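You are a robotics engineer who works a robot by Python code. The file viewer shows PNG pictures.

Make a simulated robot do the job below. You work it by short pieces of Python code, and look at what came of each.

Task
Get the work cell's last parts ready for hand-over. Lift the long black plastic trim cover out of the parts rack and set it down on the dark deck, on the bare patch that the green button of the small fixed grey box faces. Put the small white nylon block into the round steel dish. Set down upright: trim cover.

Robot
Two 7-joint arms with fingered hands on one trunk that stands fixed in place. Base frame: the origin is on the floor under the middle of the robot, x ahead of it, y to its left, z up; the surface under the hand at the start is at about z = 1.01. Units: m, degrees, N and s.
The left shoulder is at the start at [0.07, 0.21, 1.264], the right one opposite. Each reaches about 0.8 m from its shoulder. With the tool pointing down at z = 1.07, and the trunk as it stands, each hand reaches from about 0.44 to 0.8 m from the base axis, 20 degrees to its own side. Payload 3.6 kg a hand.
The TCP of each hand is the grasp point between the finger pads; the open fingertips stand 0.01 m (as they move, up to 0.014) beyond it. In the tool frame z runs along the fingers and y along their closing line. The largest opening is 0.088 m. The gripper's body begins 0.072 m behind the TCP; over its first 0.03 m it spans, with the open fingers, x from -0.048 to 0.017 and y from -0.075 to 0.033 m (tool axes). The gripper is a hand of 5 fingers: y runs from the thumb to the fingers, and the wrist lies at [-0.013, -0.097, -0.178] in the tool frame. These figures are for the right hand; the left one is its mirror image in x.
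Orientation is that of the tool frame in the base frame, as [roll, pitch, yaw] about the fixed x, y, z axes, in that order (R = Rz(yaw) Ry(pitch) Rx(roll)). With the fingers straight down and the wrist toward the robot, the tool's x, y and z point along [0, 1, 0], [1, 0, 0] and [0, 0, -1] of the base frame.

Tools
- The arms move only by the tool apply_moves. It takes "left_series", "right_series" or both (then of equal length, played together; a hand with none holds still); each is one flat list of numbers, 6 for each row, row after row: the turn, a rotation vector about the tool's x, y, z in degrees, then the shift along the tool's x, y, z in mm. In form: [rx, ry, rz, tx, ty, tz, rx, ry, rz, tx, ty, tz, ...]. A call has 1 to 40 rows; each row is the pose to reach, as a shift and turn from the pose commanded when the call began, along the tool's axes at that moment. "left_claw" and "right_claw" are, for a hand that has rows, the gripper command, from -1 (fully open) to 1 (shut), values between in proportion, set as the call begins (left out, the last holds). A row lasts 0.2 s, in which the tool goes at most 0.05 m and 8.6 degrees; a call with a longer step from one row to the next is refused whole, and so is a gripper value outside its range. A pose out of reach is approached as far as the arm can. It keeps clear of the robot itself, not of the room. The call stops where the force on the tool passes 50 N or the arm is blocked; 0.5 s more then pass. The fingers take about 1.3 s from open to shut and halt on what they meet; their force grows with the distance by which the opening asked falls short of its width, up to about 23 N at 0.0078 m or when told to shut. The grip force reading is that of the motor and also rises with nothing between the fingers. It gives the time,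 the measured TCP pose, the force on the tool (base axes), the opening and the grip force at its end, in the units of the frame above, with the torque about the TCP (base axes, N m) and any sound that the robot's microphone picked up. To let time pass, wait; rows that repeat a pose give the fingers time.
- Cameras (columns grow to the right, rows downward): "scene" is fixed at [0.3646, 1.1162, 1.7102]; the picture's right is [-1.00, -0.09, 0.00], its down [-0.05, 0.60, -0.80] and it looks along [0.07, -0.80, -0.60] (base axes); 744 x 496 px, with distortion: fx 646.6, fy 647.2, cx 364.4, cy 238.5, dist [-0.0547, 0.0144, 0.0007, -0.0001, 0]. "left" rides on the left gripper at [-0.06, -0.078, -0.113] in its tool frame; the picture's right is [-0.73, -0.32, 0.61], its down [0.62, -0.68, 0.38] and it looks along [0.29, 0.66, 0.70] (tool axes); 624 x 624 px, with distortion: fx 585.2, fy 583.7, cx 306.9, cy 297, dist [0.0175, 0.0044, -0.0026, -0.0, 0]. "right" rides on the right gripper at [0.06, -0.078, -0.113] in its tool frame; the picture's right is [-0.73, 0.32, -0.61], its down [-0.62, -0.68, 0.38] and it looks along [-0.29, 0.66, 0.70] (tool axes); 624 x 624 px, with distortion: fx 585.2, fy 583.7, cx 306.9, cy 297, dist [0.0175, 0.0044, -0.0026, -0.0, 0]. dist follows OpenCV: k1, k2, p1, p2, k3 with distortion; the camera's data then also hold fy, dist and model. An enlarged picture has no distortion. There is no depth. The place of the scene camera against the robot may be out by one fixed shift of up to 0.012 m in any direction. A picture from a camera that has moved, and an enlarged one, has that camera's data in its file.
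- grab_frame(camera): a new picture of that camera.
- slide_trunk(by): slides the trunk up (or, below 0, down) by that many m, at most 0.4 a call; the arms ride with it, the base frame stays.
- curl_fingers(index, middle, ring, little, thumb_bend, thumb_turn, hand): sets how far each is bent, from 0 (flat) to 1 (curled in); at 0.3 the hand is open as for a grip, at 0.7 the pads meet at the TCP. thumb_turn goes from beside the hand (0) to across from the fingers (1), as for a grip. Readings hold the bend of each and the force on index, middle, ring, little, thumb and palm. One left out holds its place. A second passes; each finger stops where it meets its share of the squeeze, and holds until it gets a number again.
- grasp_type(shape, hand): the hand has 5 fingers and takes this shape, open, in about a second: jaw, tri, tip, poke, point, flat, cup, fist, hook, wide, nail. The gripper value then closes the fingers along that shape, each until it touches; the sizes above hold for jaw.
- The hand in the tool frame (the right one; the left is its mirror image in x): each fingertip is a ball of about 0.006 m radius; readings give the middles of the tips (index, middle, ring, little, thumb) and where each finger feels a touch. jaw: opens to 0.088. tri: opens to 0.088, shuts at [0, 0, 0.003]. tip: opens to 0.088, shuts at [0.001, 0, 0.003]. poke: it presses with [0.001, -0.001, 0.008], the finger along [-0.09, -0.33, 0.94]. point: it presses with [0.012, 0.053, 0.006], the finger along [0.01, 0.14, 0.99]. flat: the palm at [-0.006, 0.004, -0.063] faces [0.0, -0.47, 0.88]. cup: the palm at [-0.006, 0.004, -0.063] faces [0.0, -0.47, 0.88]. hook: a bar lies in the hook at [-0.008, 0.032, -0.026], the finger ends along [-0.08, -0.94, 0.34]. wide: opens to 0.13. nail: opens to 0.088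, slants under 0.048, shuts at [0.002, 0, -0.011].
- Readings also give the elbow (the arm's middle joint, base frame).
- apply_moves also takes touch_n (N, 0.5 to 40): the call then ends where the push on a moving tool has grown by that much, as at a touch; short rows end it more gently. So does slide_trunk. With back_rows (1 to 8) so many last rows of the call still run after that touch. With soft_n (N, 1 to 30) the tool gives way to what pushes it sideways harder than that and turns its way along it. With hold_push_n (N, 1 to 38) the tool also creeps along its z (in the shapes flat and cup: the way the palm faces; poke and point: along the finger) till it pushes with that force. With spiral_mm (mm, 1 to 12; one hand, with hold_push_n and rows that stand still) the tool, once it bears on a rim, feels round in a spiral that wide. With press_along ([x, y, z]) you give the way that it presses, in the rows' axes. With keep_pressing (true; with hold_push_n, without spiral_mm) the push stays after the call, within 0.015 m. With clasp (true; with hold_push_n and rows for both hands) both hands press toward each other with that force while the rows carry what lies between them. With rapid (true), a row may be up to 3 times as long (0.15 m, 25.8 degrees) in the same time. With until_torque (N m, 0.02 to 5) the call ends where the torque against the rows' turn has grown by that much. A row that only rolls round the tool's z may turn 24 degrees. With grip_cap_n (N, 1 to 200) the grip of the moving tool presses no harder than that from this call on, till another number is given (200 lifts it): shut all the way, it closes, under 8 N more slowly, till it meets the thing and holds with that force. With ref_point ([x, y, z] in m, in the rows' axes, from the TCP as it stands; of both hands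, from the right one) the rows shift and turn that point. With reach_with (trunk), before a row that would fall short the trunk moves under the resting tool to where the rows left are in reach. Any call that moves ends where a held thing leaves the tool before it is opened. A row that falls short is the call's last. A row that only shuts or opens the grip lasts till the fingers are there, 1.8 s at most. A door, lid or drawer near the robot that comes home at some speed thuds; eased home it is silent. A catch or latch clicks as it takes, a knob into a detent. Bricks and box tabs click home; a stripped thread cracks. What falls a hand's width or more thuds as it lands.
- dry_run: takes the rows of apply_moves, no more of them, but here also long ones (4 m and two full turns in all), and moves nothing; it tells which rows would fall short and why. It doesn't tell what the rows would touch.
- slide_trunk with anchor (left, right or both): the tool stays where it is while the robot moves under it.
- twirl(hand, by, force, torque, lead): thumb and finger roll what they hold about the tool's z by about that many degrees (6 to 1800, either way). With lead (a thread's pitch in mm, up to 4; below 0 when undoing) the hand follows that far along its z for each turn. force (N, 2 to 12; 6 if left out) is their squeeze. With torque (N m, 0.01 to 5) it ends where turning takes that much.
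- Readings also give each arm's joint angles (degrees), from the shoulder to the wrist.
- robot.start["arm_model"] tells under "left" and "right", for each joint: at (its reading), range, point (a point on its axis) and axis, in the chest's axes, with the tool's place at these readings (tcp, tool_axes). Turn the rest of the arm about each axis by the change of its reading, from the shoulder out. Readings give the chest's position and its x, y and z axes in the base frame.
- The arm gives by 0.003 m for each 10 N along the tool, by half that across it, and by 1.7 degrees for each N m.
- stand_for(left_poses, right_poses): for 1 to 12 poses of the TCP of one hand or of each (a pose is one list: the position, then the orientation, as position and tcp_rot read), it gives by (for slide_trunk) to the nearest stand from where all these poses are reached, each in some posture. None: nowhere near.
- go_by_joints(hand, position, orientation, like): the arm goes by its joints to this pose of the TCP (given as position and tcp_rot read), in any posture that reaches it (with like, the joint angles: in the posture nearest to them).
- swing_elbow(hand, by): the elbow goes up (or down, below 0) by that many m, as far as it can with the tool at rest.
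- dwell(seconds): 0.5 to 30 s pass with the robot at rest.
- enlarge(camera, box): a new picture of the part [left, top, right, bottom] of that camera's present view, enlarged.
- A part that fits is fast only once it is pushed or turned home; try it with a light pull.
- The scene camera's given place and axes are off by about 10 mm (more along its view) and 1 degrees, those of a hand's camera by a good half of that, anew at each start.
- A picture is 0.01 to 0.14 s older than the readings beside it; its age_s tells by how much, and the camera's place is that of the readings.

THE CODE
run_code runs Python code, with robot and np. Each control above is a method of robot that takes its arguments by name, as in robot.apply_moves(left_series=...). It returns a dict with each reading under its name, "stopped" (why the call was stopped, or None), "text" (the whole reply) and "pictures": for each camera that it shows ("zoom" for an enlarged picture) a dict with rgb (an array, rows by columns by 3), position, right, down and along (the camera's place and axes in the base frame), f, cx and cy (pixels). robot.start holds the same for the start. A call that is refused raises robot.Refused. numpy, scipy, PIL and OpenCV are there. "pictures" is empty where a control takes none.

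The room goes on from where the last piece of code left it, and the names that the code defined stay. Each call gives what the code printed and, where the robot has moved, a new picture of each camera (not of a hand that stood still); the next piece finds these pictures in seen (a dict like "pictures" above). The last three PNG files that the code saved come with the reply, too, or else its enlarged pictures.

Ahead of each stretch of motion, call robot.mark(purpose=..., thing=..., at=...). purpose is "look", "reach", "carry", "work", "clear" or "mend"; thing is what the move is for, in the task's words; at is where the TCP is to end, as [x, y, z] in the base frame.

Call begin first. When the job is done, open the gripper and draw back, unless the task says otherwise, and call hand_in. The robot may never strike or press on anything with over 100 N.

Request:
begin()

```text
The code runs in /workdir/runs/start0.
clock: 0.0
left_position: [0.3306, 0.4639, 1.2696]
left_tcp_rot: [-179.9, 0.0, 90.1]
left_force: [-0.8, 0.1, -0.6]
left_moment: [-0.01, -0.01, 0.01]
left_finger_gap: 0.0878
left_finger_force: 0.1
left_shape: jaw
left_bend: [0.3, 0.3, 0.3, 0.3, 0.3, 0.97]
left_finger forces: [0.0, 0.0, 0.0, 0.0, 0.0, 0.0]
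left_fingertips: [[-0.0048, 0.0486, 0.0031], [0.0088, 0.0499, 0.0027], [0.0234, 0.0497, -0.0005], [0.036, 0.0483, -0.0161], [-0.0001, -0.0503, 0.0009]]
left_joint angles: [51.7, 128.8, -35.6, 117.7, 119.3, -60.8, 2.6]
left_elbow: [-0.0574, 0.4612, 1.3944]
right_position: [0.4579, 0.0726, 1.2629]
right_tcp_rot: [-179.9, 0.0, 90.1]
right_force: [-0.1, 0.4, -0.1]
right_moment: [-0.03, 0.0, 0.0]
right_finger_gap: 0.0875
right_finger_force: 0.0
right_shape: jaw
right_bend: [0.3, 0.3, 0.3, 0.3, 0.3, 0.97]
right_finger forces: [0.0, 0.0, 0.0, 0.0, 0.0, 0.0]
right_fingertips: [[0.0059, 0.0488, 0.002], [-0.009, 0.0499, 0.0033], [-0.0233, 0.05, -0.0011], [-0.0365, 0.0477, -0.0162], [0.0002, -0.0502, 0.001]]
right_joint angles: [130.5, 8.9, -99.2, 99.1, 92.0, -80.8, 89.7]
right_elbow: [0.3082, -0.2283, 1.457]
trunk travel left (down, up): [-0.8, 0.14]
chest position: [0.0026, 0.0018, 1.2649]
chest axes: [[1.0, 0.0004, -0.0015], [-0.0004, 1.0, -0.0017], [0.0015, 0.0017, 1.0]]
at 0 s; pictures: scene, right, left
```

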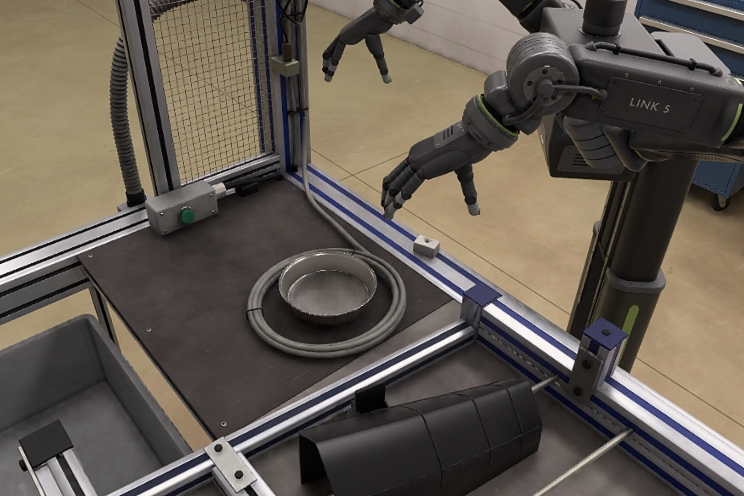

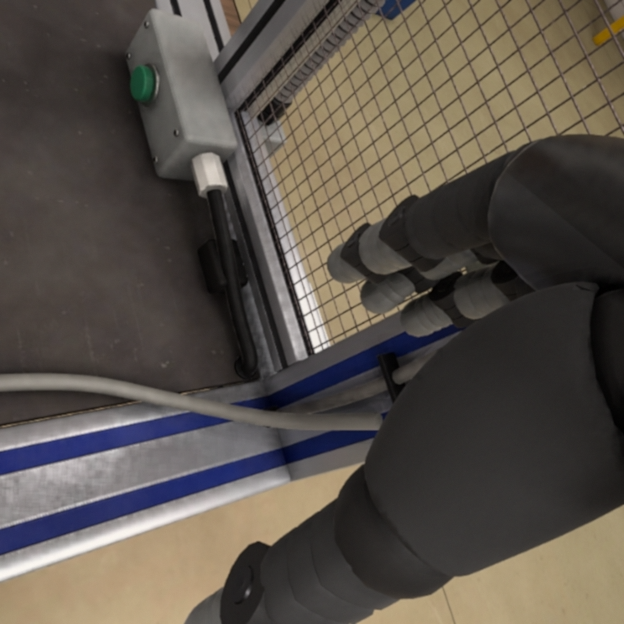

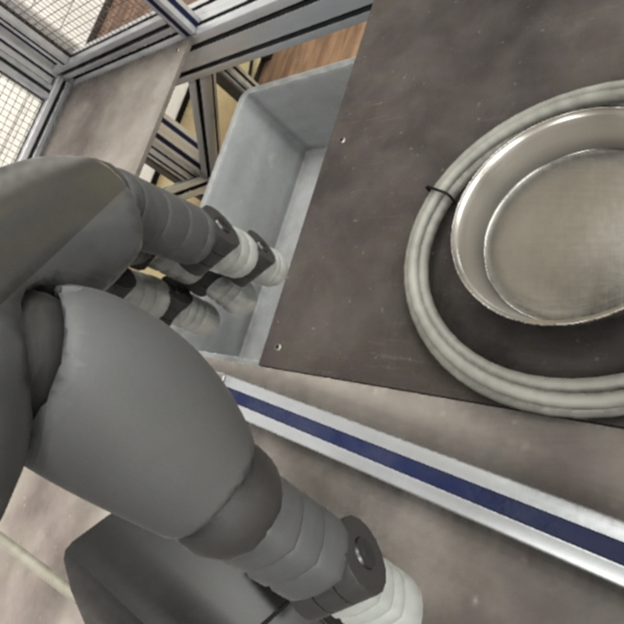

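```python
import numpy as np, cv2
from PIL import Image
print(robot.start.keys())
for k,v in robot.start['pictures'].items():
    print(k,{a:(b if a!='rgb' else b.shape) for a,b in v.items()})
print(robot.start['arm_model'])
z1=robot.enlarge(camera='scene',box=[270,340,570,496])
z2=robot.enlarge(camera='scene',box=[380,205,480,285])
z3=robot.enlarge(camera='scene',box=[60,150,420,440])
for z in (z1,z2,z3):
    print({a:(b if a!='rgb' else b.shape) for a,b in z['pictures']['zoom'].items()})
```

```text
dict_keys(['stopped', 'text', 'clock', 'left_position', 'left_tcp_rot', 'left_force', 'left_moment', 'left_finger_gap', 'left_finger_force', 'left_shape', 'left_bend', 'left_finger forces', 'left_fingertips', 'left_joint angles', 'left_elbow', 'right_position', 'right_tcp_rot', 'right_force', 'right_moment', 'right_finger_gap', 'right_finger_force', 'right_shape', 'right_bend', 'right_finger forces', 'right_fingertips', 'right_joint angles', 'right_elbow', 'trunk travel left (down, up)', 'chest position', 'chest axes', 'pictures', 'arm_model'])
scene {'position': array([0.3646, 1.1162, 1.7102]), 'right': array([-0.9959, -0.09  ,  0.    ]), 'down': array([-0.0539,  0.5969, -0.8005]), 'along': array([ 0.072 , -0.7973, -0.5993]), 'f': 646.6, 'cx': 364.4, 'cy': 238.5, 'fy': 647.2, 'dist': array([-0.0547,  0.0144,  0.0007, -0.0001,  0.    ]), 'model': 'radial', 'age_s': 0.109, 'rgb': (496, 744, 3)}
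right {'position': array([0.3795, 0.1335, 1.3769]), 'right': array([ 0.3243, -0.7253,  0.6072]), 'down': array([-0.6806, -0.6247, -0.3827]), 'along': array([ 0.6569, -0.2891, -0.6963]), 'f': 585.2, 'cx': 306.9, 'cy': 297.0, 'fy': 583.7, 'dist': array([ 0.0175,  0.0044, -0.0026, -0.    ,  0.    ]), 'model': 'radial', 'age_s': 0.111, 'rgb': (624, 624, 3)}
left {'position': array([0.2513, 0.4035, 1.3822]), 'right': array([-0.3226, -0.727 , -0.6061]), 'down': array([-0.6821,  0.6225, -0.3836]), 'along': array([ 0.6562,  0.2897, -0.6968]), 'f': 585.2, 'cx': 306.9, 'cy': 297.0, 'fy': 583.7, 'dist': array([ 0.0175,  0.0044, -0.0026, -0.    ,  0.    ]), 'model': 'radial', 'age_s': 0.125, 'rgb': (624, 624, 3)}
{'left': {'at': [51.66, 128.76, -35.59, 117.68, 119.3, -60.77, 2.62], 'range': [[-66.0, 170.0], [-23.0, 147.0], [-147.0, 147.0], [2.0, 144.0], [-164.0, 164.0], [-81.0, 81.0], [-172.0, 172.0]], 'point': [[0.0681, 0.1402, 0.0005], [0.0681, 0.2081, 0.0006], [0.0228, 0.2798, 0.0364], [-0.0577, 0.4577, 0.1303], [0.0335, 0.479, 0.1579], [0.2295, 0.4712, 0.185], [0.2627, 0.4713, 0.1411]], 'axis': [[0.0, -1.0, -0.0017], [0.6191, -0.0013, 0.7853], [0.4917, -0.7791, -0.3889], [0.1376, 0.5105, -0.8488], [-0.9898, 0.0398, -0.1365], [-0.036, -0.9989, -0.0301], [-0.6034, -0.0023, 0.7974]], 'slides': [False, False, False, False, False, False, False], 'tcp': [0.3267, 0.4591, 0.0073], 'tool_axes': [[-0.0005, 1.0, 0.0025], [1.0, 0.0005, 0.002], [0.002, 0.0025, -1.0]]}, 'right': {'at': [130.45, 8.94, -99.21, 99.11, 92.0, -80.79, 89.74], 'range': [[-66.0, 170.0], [-23.0, 147.0], [-147.0, 147.0], [2.0, 144.0], [-164.0, 164.0], [-81.0, 81.0], [-172.0, 172.0]], 'point': [[0.0681, -0.1445, 0.0], [0.0681, -0.2124, -0.0001], [0.1372, -0.2268, 0.059], [0.3048, -0.232, 0.1962], [0.3366, -0.14, 0.2032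], [0.3562, 0.0556, 0.1791], [0.3894, 0.0558, 0.1353]], 'axis': [[0.0, -1.0, -0.0017], [0.65, 0.0013, -0.7599], [0.7507, -0.1564, 0.6418], [-0.6227, 0.1568, 0.7666], [0.0989, 0.9876, -0.1217], [0.7974, -0.0055, 0.6034], [0.6034, 0.0033, -0.7974]], 'slides': [False, False, False, False, False, False, False], 'tcp': [0.4534, 0.0689, 0.0015], 'tool_axes': [[-0.0012, 1.0, 0.0033], [1.0, 0.0012, 0.002], [0.002, 0.0033, -1.0]]}}
{'position': array([0.3646, 1.1162, 1.7102]), 'right': array([-0.9959, -0.09  ,  0.    ]), 'down': array([-0.0539,  0.5969, -0.8005]), 'along': array([ 0.072 , -0.7973, -0.5993]), 'f': 1584.9, 'cx': 233.3, 'cy': -151.7, 'age_s': 0.109, 'rgb': (500, 744, 3)}
{'position': array([0.3646, 1.1162, 1.7102]), 'right': array([-0.9959, -0.09  ,  0.    ]), 'down': array([-0.0539,  0.5969, -0.8005]), 'along': array([ 0.072 , -0.7973, -0.5993]), 'f': 4037.3, 'cx': -38.4, 'cy': 209.6, 'age_s': 0.109, 'rgb': (500, 744, 3)}
{'position': array([0.3646, 1.1162, 1.7102]), 'right': array([-0.9959, -0.09  ,  0.    ]), 'down': array([-0.0539,  0.5969, -0.8005]), 'along': array([ 0.072 , -0.7973, -0.5993]), 'f': 1100.0, 'cx': 587.5, 'cy': 152.5, 'age_s': 0.109, 'rgb': (500, 744, 3)}
at 0 s; pictures: 002_zoom.png, 003_zoom.png, 004_zoom.png
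```

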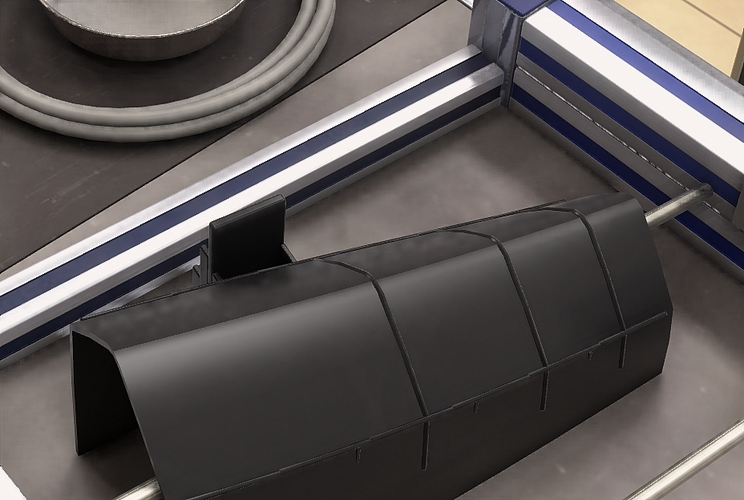

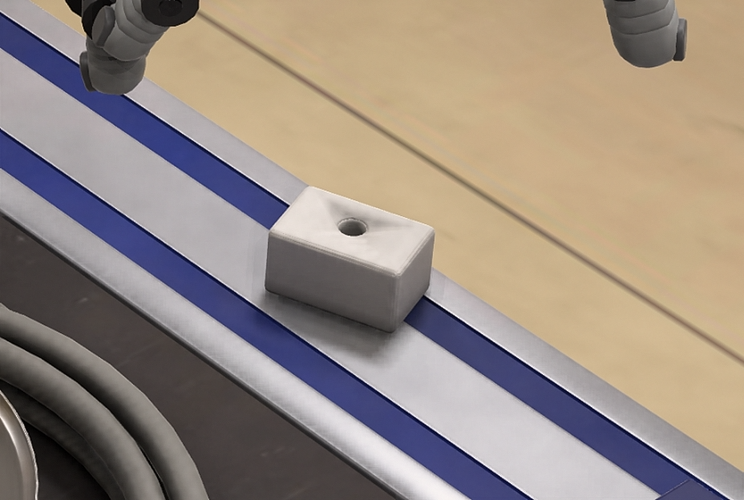

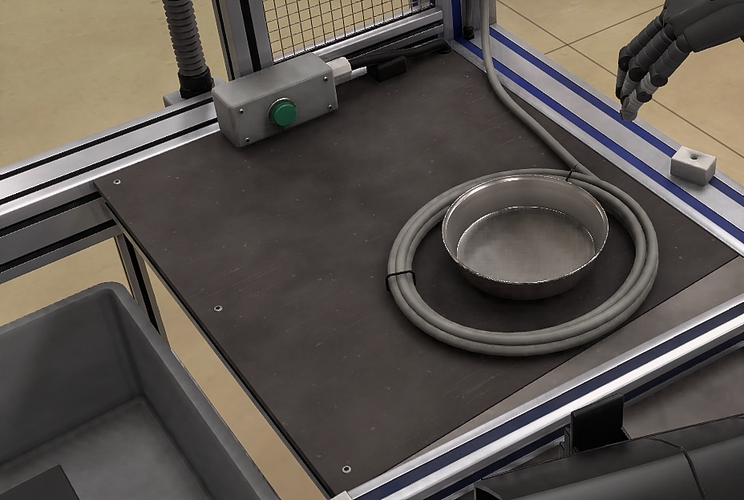

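```python
from scipy.spatial.transform import Rotation as Rot
P0=robot.start['pictures']
def KD(p):
    K=np.array([[p['f'],0,p['cx']],[0,p.get('fy',p['f']),p['cy']],[0,0,1.]])
    return K,np.array(p.get('dist',np.zeros(5)),float)
def RC(p):
    R=np.array([p['right'],p['down'],p['along']],float)
    u,s,vt=np.linalg.svd(R); return u@vt
def ray(p,uv):
    K,D=KD(p)
    n=cv2.undistortPoints(np.array([[uv]],float),K,D)[0,0]
    d=RC(p).T@np.array([n[0],n[1],1.]); return np.array(p['position'],float),d/np.linalg.norm(d)
def onz(p,uv,z):
    o,d=ray(p,uv); return o+d*(z-o[2])/d[2]
def proj(p,X):
    X=np.atleast_2d(np.array(X,float)); K,D=KD(p)
    Xc=(X-p['position'])@RC(p).T
    return cv2.projectPoints(Xc,np.zeros(3),np.zeros(3),K,D)[0][:,0]
def tri(*obs):
    A=np.zeros((3,3));b=np.zeros(3);rs=[]
    for p,uv in obs:
        o,d=ray(p,uv);M=np.eye(3)-np.outer(d,d);A+=M;b+=M@o;rs.append((o,M))
    X=np.linalg.solve(A,b)
    return X.round(4),[round(float(np.linalg.norm(M@(X-o))),4) for o,M in rs]
def crop(p,box,s,name,gamma=1.0,grid=None):
    im=p['rgb'].astype(np.float32)/255
    im=(np.clip(im,0,1)**gamma*255).astype(np.uint8)
    c=im[box[1]:box[3],box[0]:box[2]]
    c=cv2.resize(c,None,fx=s,fy=s,interpolation=cv2.INTER_CUBIC)
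    if grid:
        for x in range((box[0]//grid+1)*grid,box[2],grid):
            X=int((x-box[0]+0.5)*s); cv2.line(c,(X,0),(X,8),(255,255,0),1); cv2.putText(c,str(x),(X-12,20),0,0.4,(255,255,0),1)
        for y in range((box[1]//grid+1)*grid,box[3],grid):
            Y=int((y-box[1]+0.5)*s); cv2.line(c,(0,Y),(8,Y),(255,255,0),1); cv2.putText(c,str(y),(10,Y+4),0,0.4,(255,255,0),1)
    Image.fromarray(c).save(name)
Z1,Z2,Z3=[z['pictures']['zoom'] for z in (z1,z2,z3)]
S,L,Rr=P0['scene'],P0['left'],P0['right']
print('screw1',tri((Z3,(346.5,469)),(L,(278.5,346.5))))
print('screw2',tri((Z3,(218,308.5)),(L,(343,140.5))))
print('button',tri((Z3,(284,114)),(Rr,(141,83))))
print('tie',tri((Z3,(388,276)),(L,(428,187))))
zl=robot.enlarge(camera='left',box=[0,440,320,624]); ZL=zl['pictures']['zoom']
zr=robot.enlarge(camera='right',box=[80,0,300,220]); ZR=zr['pictures']['zoom']
zs=robot.enlarge(camera='scene',box=[130,165,270,255]); ZS=zs['pictures']['zoom']
```

```text
screw1 (array([0.5911, 0.6066, 1.0052]), [0.0073, 0.0073])
screw2 (array([0.7525, 0.4483, 1.0042]), [0.0074, 0.0074])
button (array([0.7637, 0.1984, 1.0428]), [0.0075, 0.0075])
tie (array([0.604 , 0.4118, 1.0231]), [0.0071, 0.0071])
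at 0 s; pictures: 005_zoom.png, 006_zoom.png, 007_zoom.png
```

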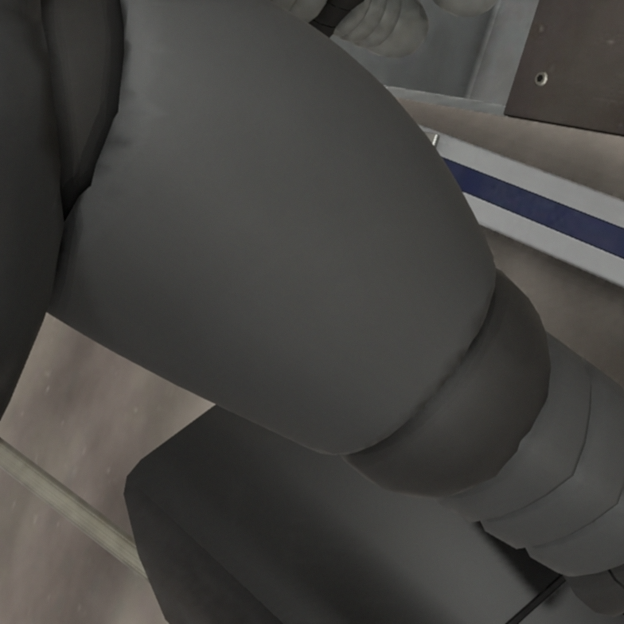

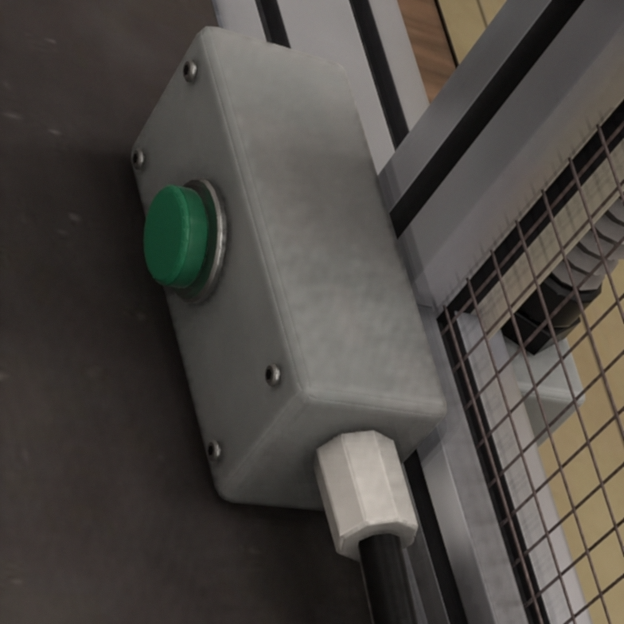

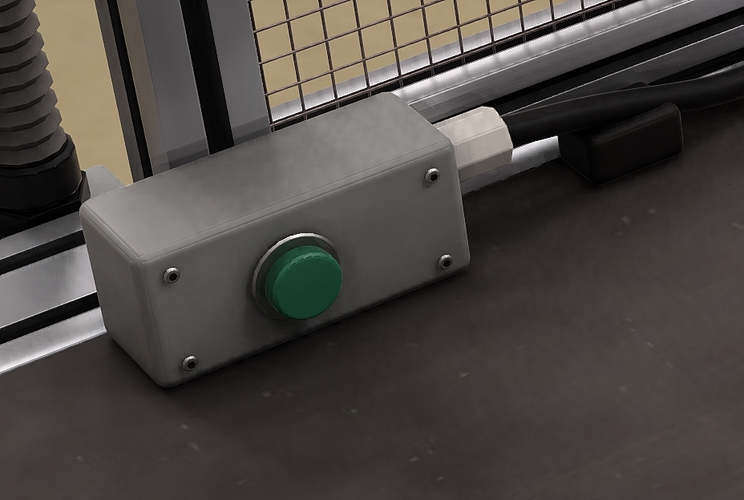

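```python
def Rof(rpy): return Rot.from_euler('xyz',rpy,degrees=True).as_matrix()
def tips(r,h):
    return np.array(r[h+'_position'])+np.array(r[h+'_fingertips'])@Rof(r[h+'_tcp_rot']).T
def overlay(p,pts,name,gamma=1.0,lines=None,s=1):
    im=(((p['rgb']/255.)**gamma)*255).astype(np.uint8).copy()
    if s!=1: im=cv2.resize(im,None,fx=s,fy=s,interpolation=cv2.INTER_CUBIC)
    if pts is not None and len(pts):
        for i,q in enumerate(proj(p,pts)):
            q=(q+0.5)*s-0.5
            if abs(q).max()<5000:
                cv2.circle(im,(int(round(q[0])),int(round(q[1]))),3,(255,0,0),-1)
                cv2.putText(im,str(i),(int(q[0])+4,int(q[1])-4),0,0.4,(255,255,0),1)
    for ln in (lines or []):
        ln=np.array(ln,float)
        dense=np.concatenate([np.linspace(ln[i],ln[i+1],8) for i in range(len(ln)-1)])
        ok=((dense-p['position'])@np.array(p['along']))>0.02
        if ok.sum()<2: continue
        q=(proj(p,dense[ok])+0.5)*s-0.5
        q=q[np.abs(q).max(1)<3000]
        if len(q)>1: cv2.polylines(im,[np.round(q).astype(np.int32)],False,(0,255,0),1,cv2.LINE_AA)
    Image.fromarray(im).save(name)
za=robot.enlarge(camera='scene',box=[365,150,505,240])['pictures']['zoom']
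zb=robot.enlarge(camera='scene',box=[300,20,420,100])['pictures']['zoom']
overlay(za,tips(robot.start,'left'),'a.png',0.7)
overlay(zb,tips(robot.start,'right'),'b.png',0.7)
print(proj(za,tips(robot.start,'left')),proj(zb,tips(robot.start,'right')))
print(za['f'],zb['f'])
overlay(L,tips(robot.start,'left'),'c.png',0.7)
```

```text
[[189.68635126 317.8872063 ]
 [181.45221367 349.52124248]
 [179.83432273 374.72486683]
 [185.78429812 349.5133765 ]
 [623.8652804  342.3103983 ]] [[226.03158438 392.83786937]
 [228.78844199 375.64942797]
 [234.18586865 340.69802494]
 [246.46097541 271.93286014]
 [582.98056972 393.31588774]]
3422.6 3980.2
at 0 s; pictures: a.png, b.png, c.png
```

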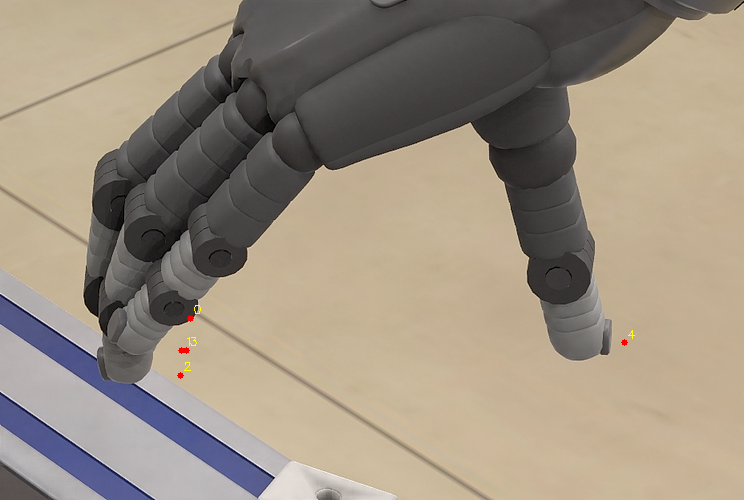

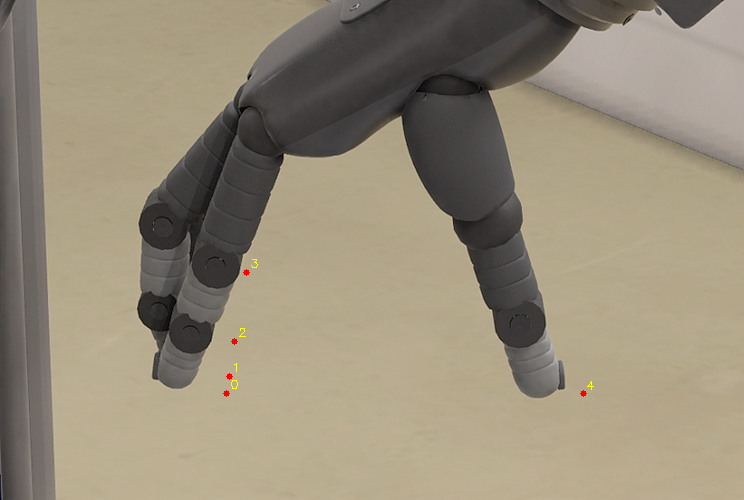

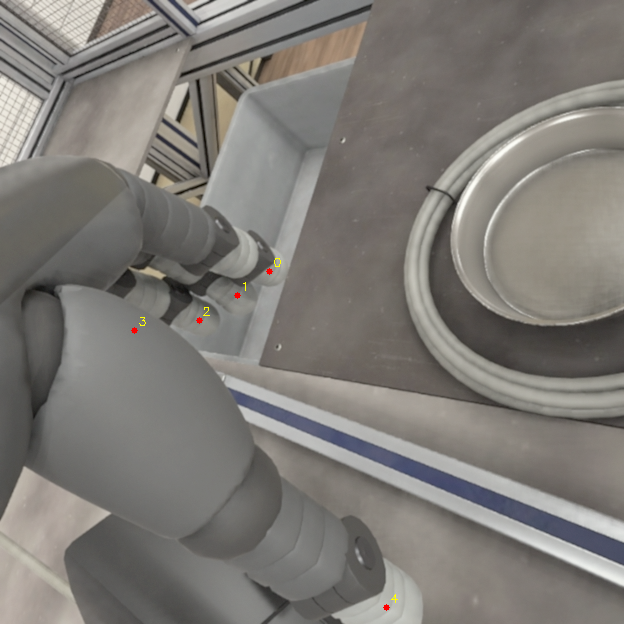

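```python
def zoom(cam,box): return robot.enlarge(camera=cam,box=box)['pictures']['zoom']
zc=zoom('scene',[130,310,310,496])
zd=zoom('left',[200,100,480,400])
ze=zoom('scene',[270,380,420,496])
overlay(zc,None,'a.png',0.7);overlay(zd,None,'b.png',0.7);overlay(ze,None,'c.png',0.5)
```

```text
at 0 s; pictures: a.png, b.png, c.png
```

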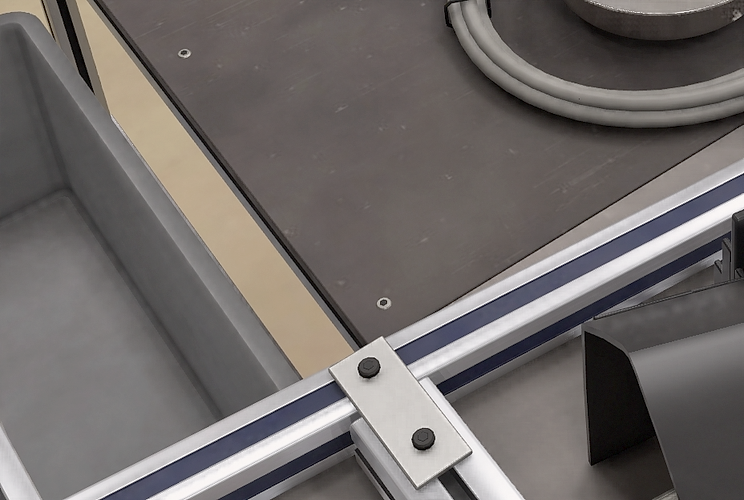

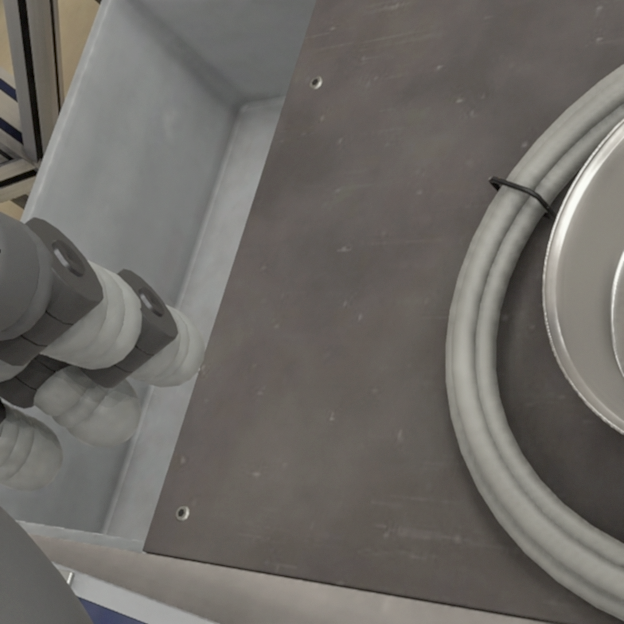

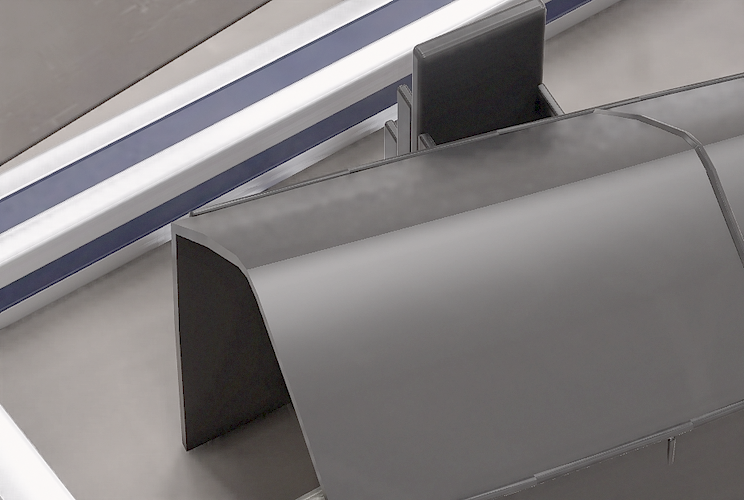

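```python
from scipy.optimize import least_squares
def adj(p,c):
    # c: rotvec (camera axes, rad) + shift (camera axes)
    q=dict(p);R=RC(p);R2=Rot.from_rotvec(c[:3]).as_matrix()@R
    q['right'],q['down'],q['along']=R2;q['position']=np.array(p['position'])+R.T@c[3:6];return q
tl,tr=tips(robot.start,'left'),tips(robot.start,'right')
known=[('s',za,(576,335),tl[4],4),('s',za,(129,361),tl[2],5),('s',zb,(537,376),tr[4],4),('s',zb,(178,369),tr[0],4),
       ('l',L,(271,267),tl[0],4),('r',Rr,(345,263),tr[0],4),('r',Rr,(380,295),tr[1],5),('r',Rr,(419,317),tr[2],5),('l',L,(238,295),tl[1],5),('l',L,(201,319),tl[2],5)]
pairs={'sc1':[('s',zc,(384,302)),('l',zd,(182.5,513))],
 'sc2':[('s',zc,(184.5,53)),('l',zd,(316.5,83))],
 'b1':[('s',ZS,(171.5,275.5)),('r',ZR,(189,71))],
 'b2':[('s',ZS,(190.5,364)),('r',ZR,(137,158))],
 'b3':[('s',ZS,(433,176.5)),('r',ZR,(272,375))],
 'b4':[('s',ZS,(446.5,262.5)),('r',ZR,(212,451))]}
names=list(pairs)
X0=np.array([tri(*[(p,uv) for _,p,uv in pairs[n]])[0] for n in names])
def unpack(x): return {'s':x[0:6],'l':x[6:12],'r':x[12:18]},x[18:].reshape(-1,3)
def res(x):
    C,X=unpack(x);r=[]
    for c,p,uv,Xk,sg in known: r+=list((proj(adj(p,C[c]),Xk)[0]-uv)/sg)
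    for n,Xn in zip(names,X):
        for c,p,uv in pairs[n]: r+=list((proj(adj(p,C[c]),Xn)[0]-uv)/1.5)
    r+=list(C['s'][:3]/0.012)+list(C['s'][3:]/0.010)
    for c in 'lr': r+=list(C[c][:3]/0.007)+list(C[c][3:]/0.004)
    r+=[(X[0,2]-X[1,2])/0.0005,(X[2,2]-X[4,2])/0.0005,(X[3,2]-X[5,2])/0.0005]
    r+=list((X[2,:2]-X[3,:2])/0.0007)+list((X[4,:2]-X[5,:2])/0.0007)
    return np.array(r)
sol=least_squares(res,np.r_[np.zeros(18),X0.ravel()],x_scale=0.01)
CAL,X=unpack(sol.x)
np.set_printoptions(precision=4,suppress=True,linewidth=150)
print(CAL);print(dict(zip(names,X)));print(sol.fun.round(1))
cov=np.linalg.inv(sol.jac.T@sol.jac);print(np.sqrt(np.diag(cov)))
```

```text
{'s': array([ 0.0015, -0.0118,  0.0115,  0.003 ,  0.0021,  0.0059]), 'l': array([ 0.0008,  0.0001, -0.001 , -0.0005,  0.0004,  0.0006]), 'r': array([ 0.0058,  0.0002,  0.0003, -0.0013,  0.0011,  0.0033])}
{'sc1': array([0.5782, 0.6065, 1.0095]), 'sc2': array([0.7346, 0.4514, 1.0095]), 'b1': array([0.7852, 0.2216, 1.0567]), 'b2': array([0.7851, 0.2216, 1.0204]), 'b3': array([0.7165, 0.1519, 1.0565]), 'b4': array([0.7164, 0.1519, 1.0201])}
[-0.1 -0.2 -0.1  0.   0.1  0.1  0.1  0.5  0.   0.4  0.3  0.3 -0.3 -0.2  0.1 -0.1  0.1 -0.4 -0.2 -0.2  0.1  0.  -0.  -0.1 -0.1 -0.1  0.   0.1  0.
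  0.6  0.2  0.1 -0.2  0.5  0.1  0.4  0.1 -0.7 -0.3 -0.1  0.1 -0.5 -0.  -0.3  0.1 -1.   1.   0.3  0.2  0.6  0.1  0.  -0.1 -0.1  0.1  0.2  0.8  0.
  0.  -0.3  0.3  0.8 -0.   0.5  0.6  0.1 -0.1  0.2 -0. ]
[0.0037 0.0037 0.0034 0.0035 0.0031 0.0058 0.0044 0.0064 0.0048 0.0014 0.0013 0.0031 0.0057 0.0055 0.0052 0.0014 0.0013 0.0032 0.0025 0.0021 0.0033
 0.0035 0.0027 0.0034 0.0027 0.0025 0.0023 0.0027 0.0025 0.0025 0.0022 0.0022 0.0022 0.0023 0.0023 0.0025]
at 0 s; pictures: none, as the robot has not moved
```

```python
def cs(p): return adj(p,CAL['s'])
def cl(p): return adj(p,CAL['l'])
def cr(p): return adj(p,CAL['r'])
def ortho(p,z,xr,yr,name,res=0.001,gamma=0.7,lines=None):
    xs=np.arange(xr[1],xr[0],-res);ys=np.arange(yr[1],yr[0],-res)
    G=np.stack(np.meshgrid(xs,ys,indexing='ij'),-1); G3=np.concatenate([G,np.full(G.shape[:2]+(1,),z)],-1).reshape(-1,3)
    K,D=KD(p);Xc=(G3-p['position'])@RC(p).T
    n=Xc[:,:2]/np.maximum(Xc[:,2:],1e-3);r2=(n**2).sum(1,keepdims=True)
    bad=(r2[:,0]>1)|(Xc[:,2]<0.01)
    nd=n*(1+D[0]*r2+D[1]*r2**2)+np.c_[2*D[2]*n[:,0]*n[:,1]+D[3]*(r2[:,0]+2*n[:,0]**2),D[2]*(r2[:,0]+2*n[:,1]**2)+2*D[3]*n[:,0]*n[:,1]]
    uv=nd*[K[0,0],K[1,1]]+K[:2,2];uv[bad]=-100
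    uv=uv.reshape(G.shape).astype(np.float32)
    im=cv2.remap(((p['rgb']/255.)**gamma*255).astype(np.uint8),uv[...,0],uv[...,1],cv2.INTER_CUBIC)
    for x in np.arange(np.ceil(xr[0]*20)/20,xr[1],0.05):
        for y in np.arange(np.ceil(yr[0]*20)/20,yr[1],0.05):
            cv2.circle(im,(int(round((yr[1]-y)/res)),int(round((xr[1]-x)/res))),1,(255,255,0),-1)
        cv2.putText(im,'%.2f'%x,(0,int((xr[1]-x)/res)+4),0,0.4,(255,255,0),1)
    for y in np.arange(np.ceil(yr[0]*20)/20,yr[1],0.05): cv2.putText(im,'%.2f'%y,(int((yr[1]-y)/res)-14,12),0,0.4,(255,255,0),1)
    for ln in lines or []:
        ln=np.array(ln);cv2.polylines(im,[np.c_[(yr[1]-ln[:,1])/res,(xr[1]-ln[:,0])/res].round().astype(np.int32)],False,(0,255,0),1,cv2.LINE_AA)
    Image.fromarray(im).save(name)
ortho(cs(S),1.0095,(0.0,1.0),(-0.1,0.95),'a.png')
ortho(cl(L),1.0095,(0.0,1.0),(-0.1,0.95),'b.png')
ortho(cr(Rr),1.0095,(0.0,1.0),(-0.1,0.95),'c.png')
```

```text
at 0 s; pictures: a.png, b.png, c.png
```

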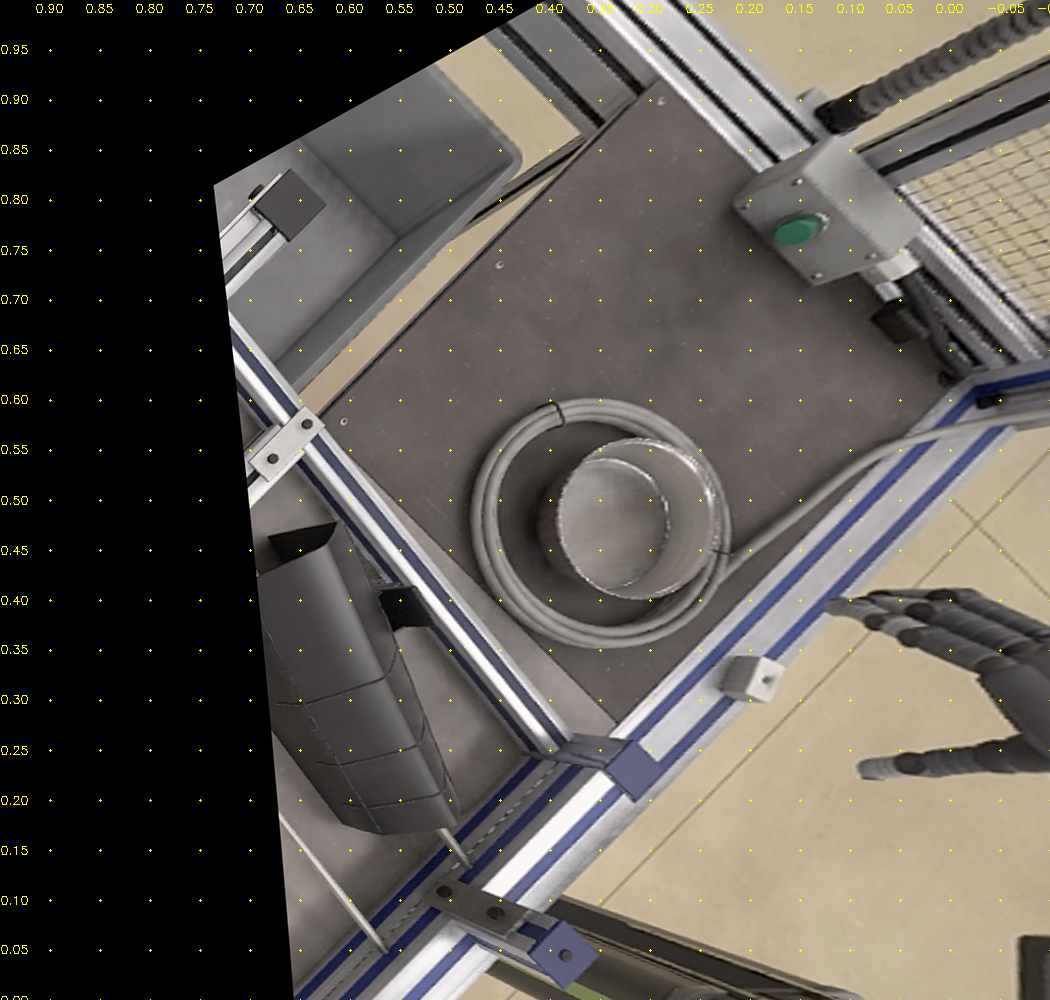

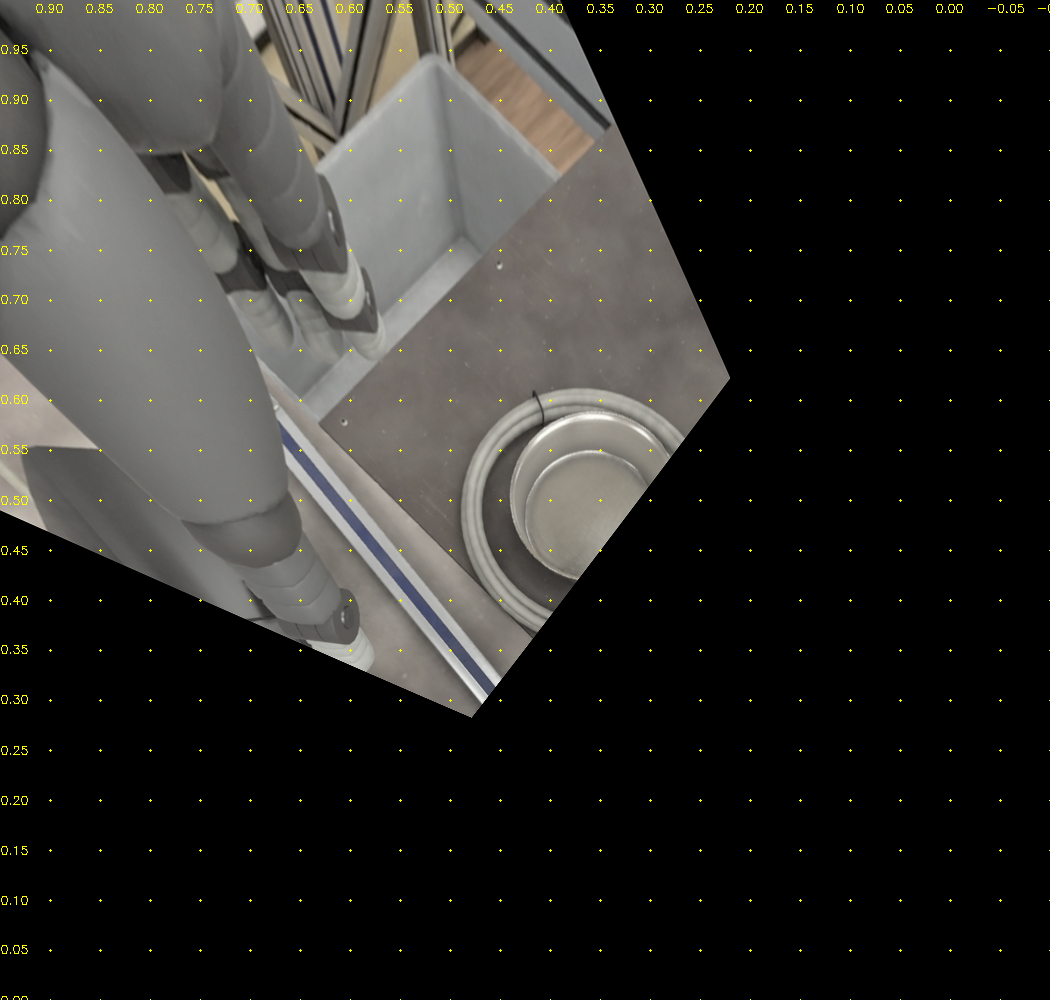

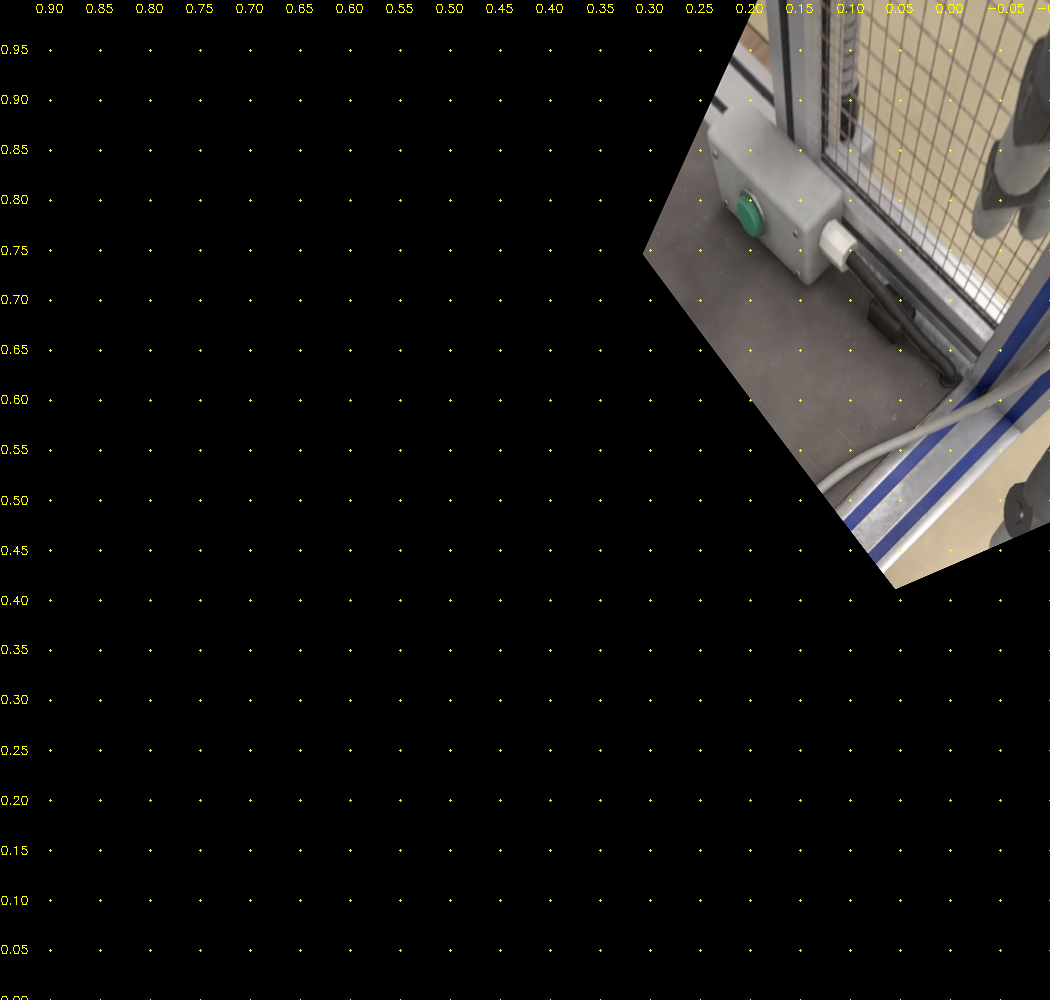

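```python
def epi(p,uv,zs=(0.98,1.2)): return [onz(p,uv,zs[0]),onz(p,uv,zs[1])]
pts=[(186,449),(174,226),(215,245),(246,270),(322,490)]
ln=[epi(cs(ze),q) for q in pts]
mk=[onz(cs(ze),q,z) for q in pts for z in (1.01,1.05,1.1,1.15)]
overlay(cl(ZL),mk,'a.png',0.5,ln)
for i,m in enumerate(mk): print(i,m)
zf=zoom('scene',[440,350,640,496]);overlay(zf,None,'b.png',0.5)
crop(L,(0,450,400,624),3,'c.png',0.5,grid=20)
```

```text
0 [0.4635 0.6835 1.01  ]
1 [0.4577 0.7082 1.05  ]
2 [0.4503 0.739  1.1   ]
3 [0.443  0.7699 1.15  ]
4 [0.4793 0.6108 1.01  ]
5 [0.4725 0.6397 1.05  ]
6 [0.4641 0.6758 1.1   ]
7 [0.4556 0.7119 1.15  ]
8 [0.466  0.6163 1.01  ]
9 [0.46   0.6448 1.05  ]
10 [0.4525 0.6805 1.1   ]
11 [0.445  0.7162 1.15  ]
12 [0.4555 0.624  1.01  ]
13 [0.4501 0.6521 1.05  ]
14 [0.4434 0.6873 1.1   ]
15 [0.4367 0.7224 1.15  ]
16 [0.4242 0.6921 1.01  ]
17 [0.4206 0.7163 1.05  ]
18 [0.4162 0.7466 1.1   ]
19 [0.4117 0.7768 1.15  ]
at 0 s; pictures: a.png, b.png, c.png
```

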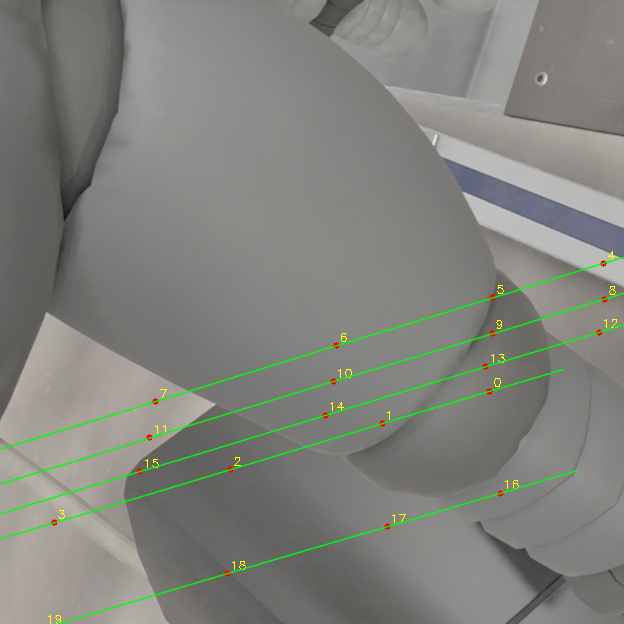

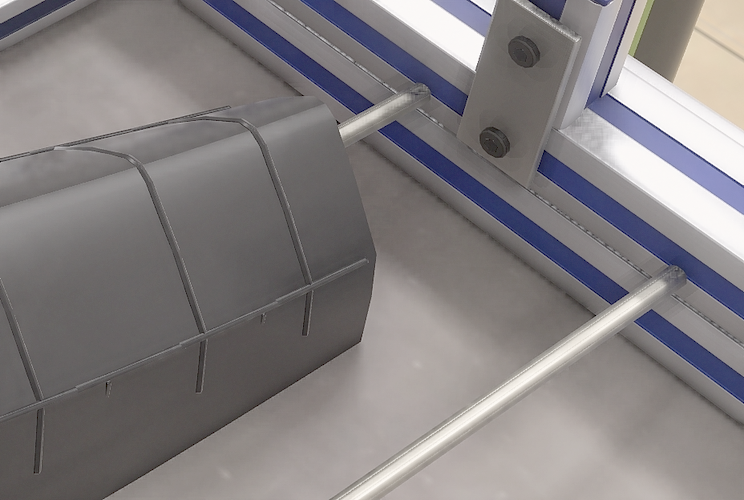

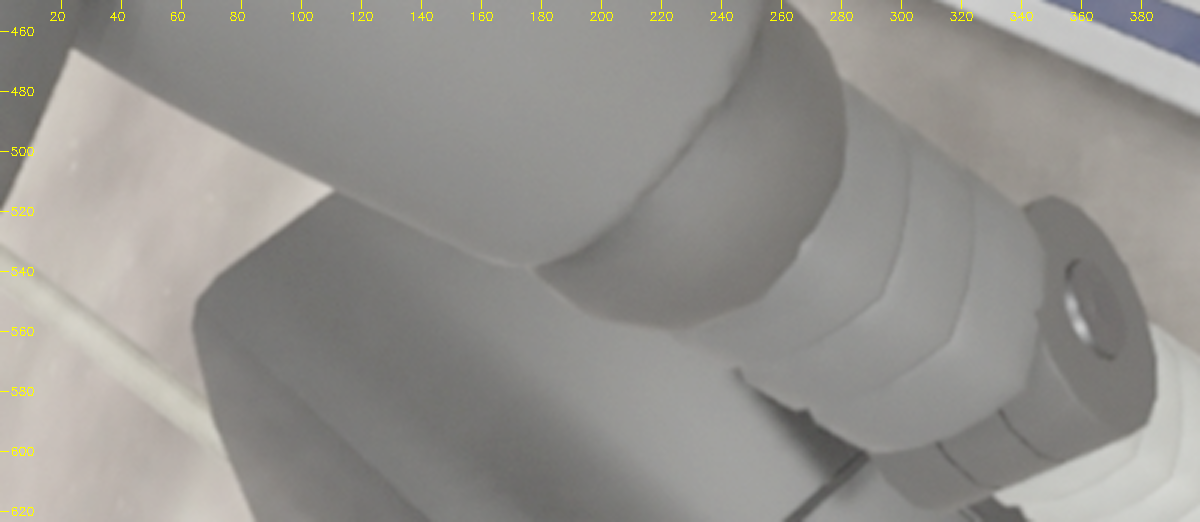

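```python
def plane(p,a,b):
    o,d1=ray(p,a);_,d2=ray(p,b);n=np.cross(d1,d2);n/=np.linalg.norm(n);return n,n@o
def line2(pa,a1,a2,pb,b1,b2):
    n1,c1=plane(pa,a1,a2);n2,c2=plane(pb,b1,b2);out=[]
    for q in (a1,a2):
        o,d=ray(pa,q);t=(c2-n2@o)/(n2@d);out.append(o+t*d)
    return np.array(out)
print('rail top stripe',line2(cs(zc),(420,351),(744,184),cl(L),(240,399),(620,548)))
# dish rim: fit a level circle
crop(S,(260,235,400,340),7,'a.png',0.8,grid=10)
crop(L,(430,90,624,340),4,'b.png',0.8,grid=20)
crop(Rr,(0,340,420,600),3,'c.png',0.8,grid=20)
```

```text
rail top stripe [[0.5461 0.6519 1.038 ]
 [0.4085 0.5379 1.0366]]
at 0 s; pictures: a.png, b.png, c.png
```

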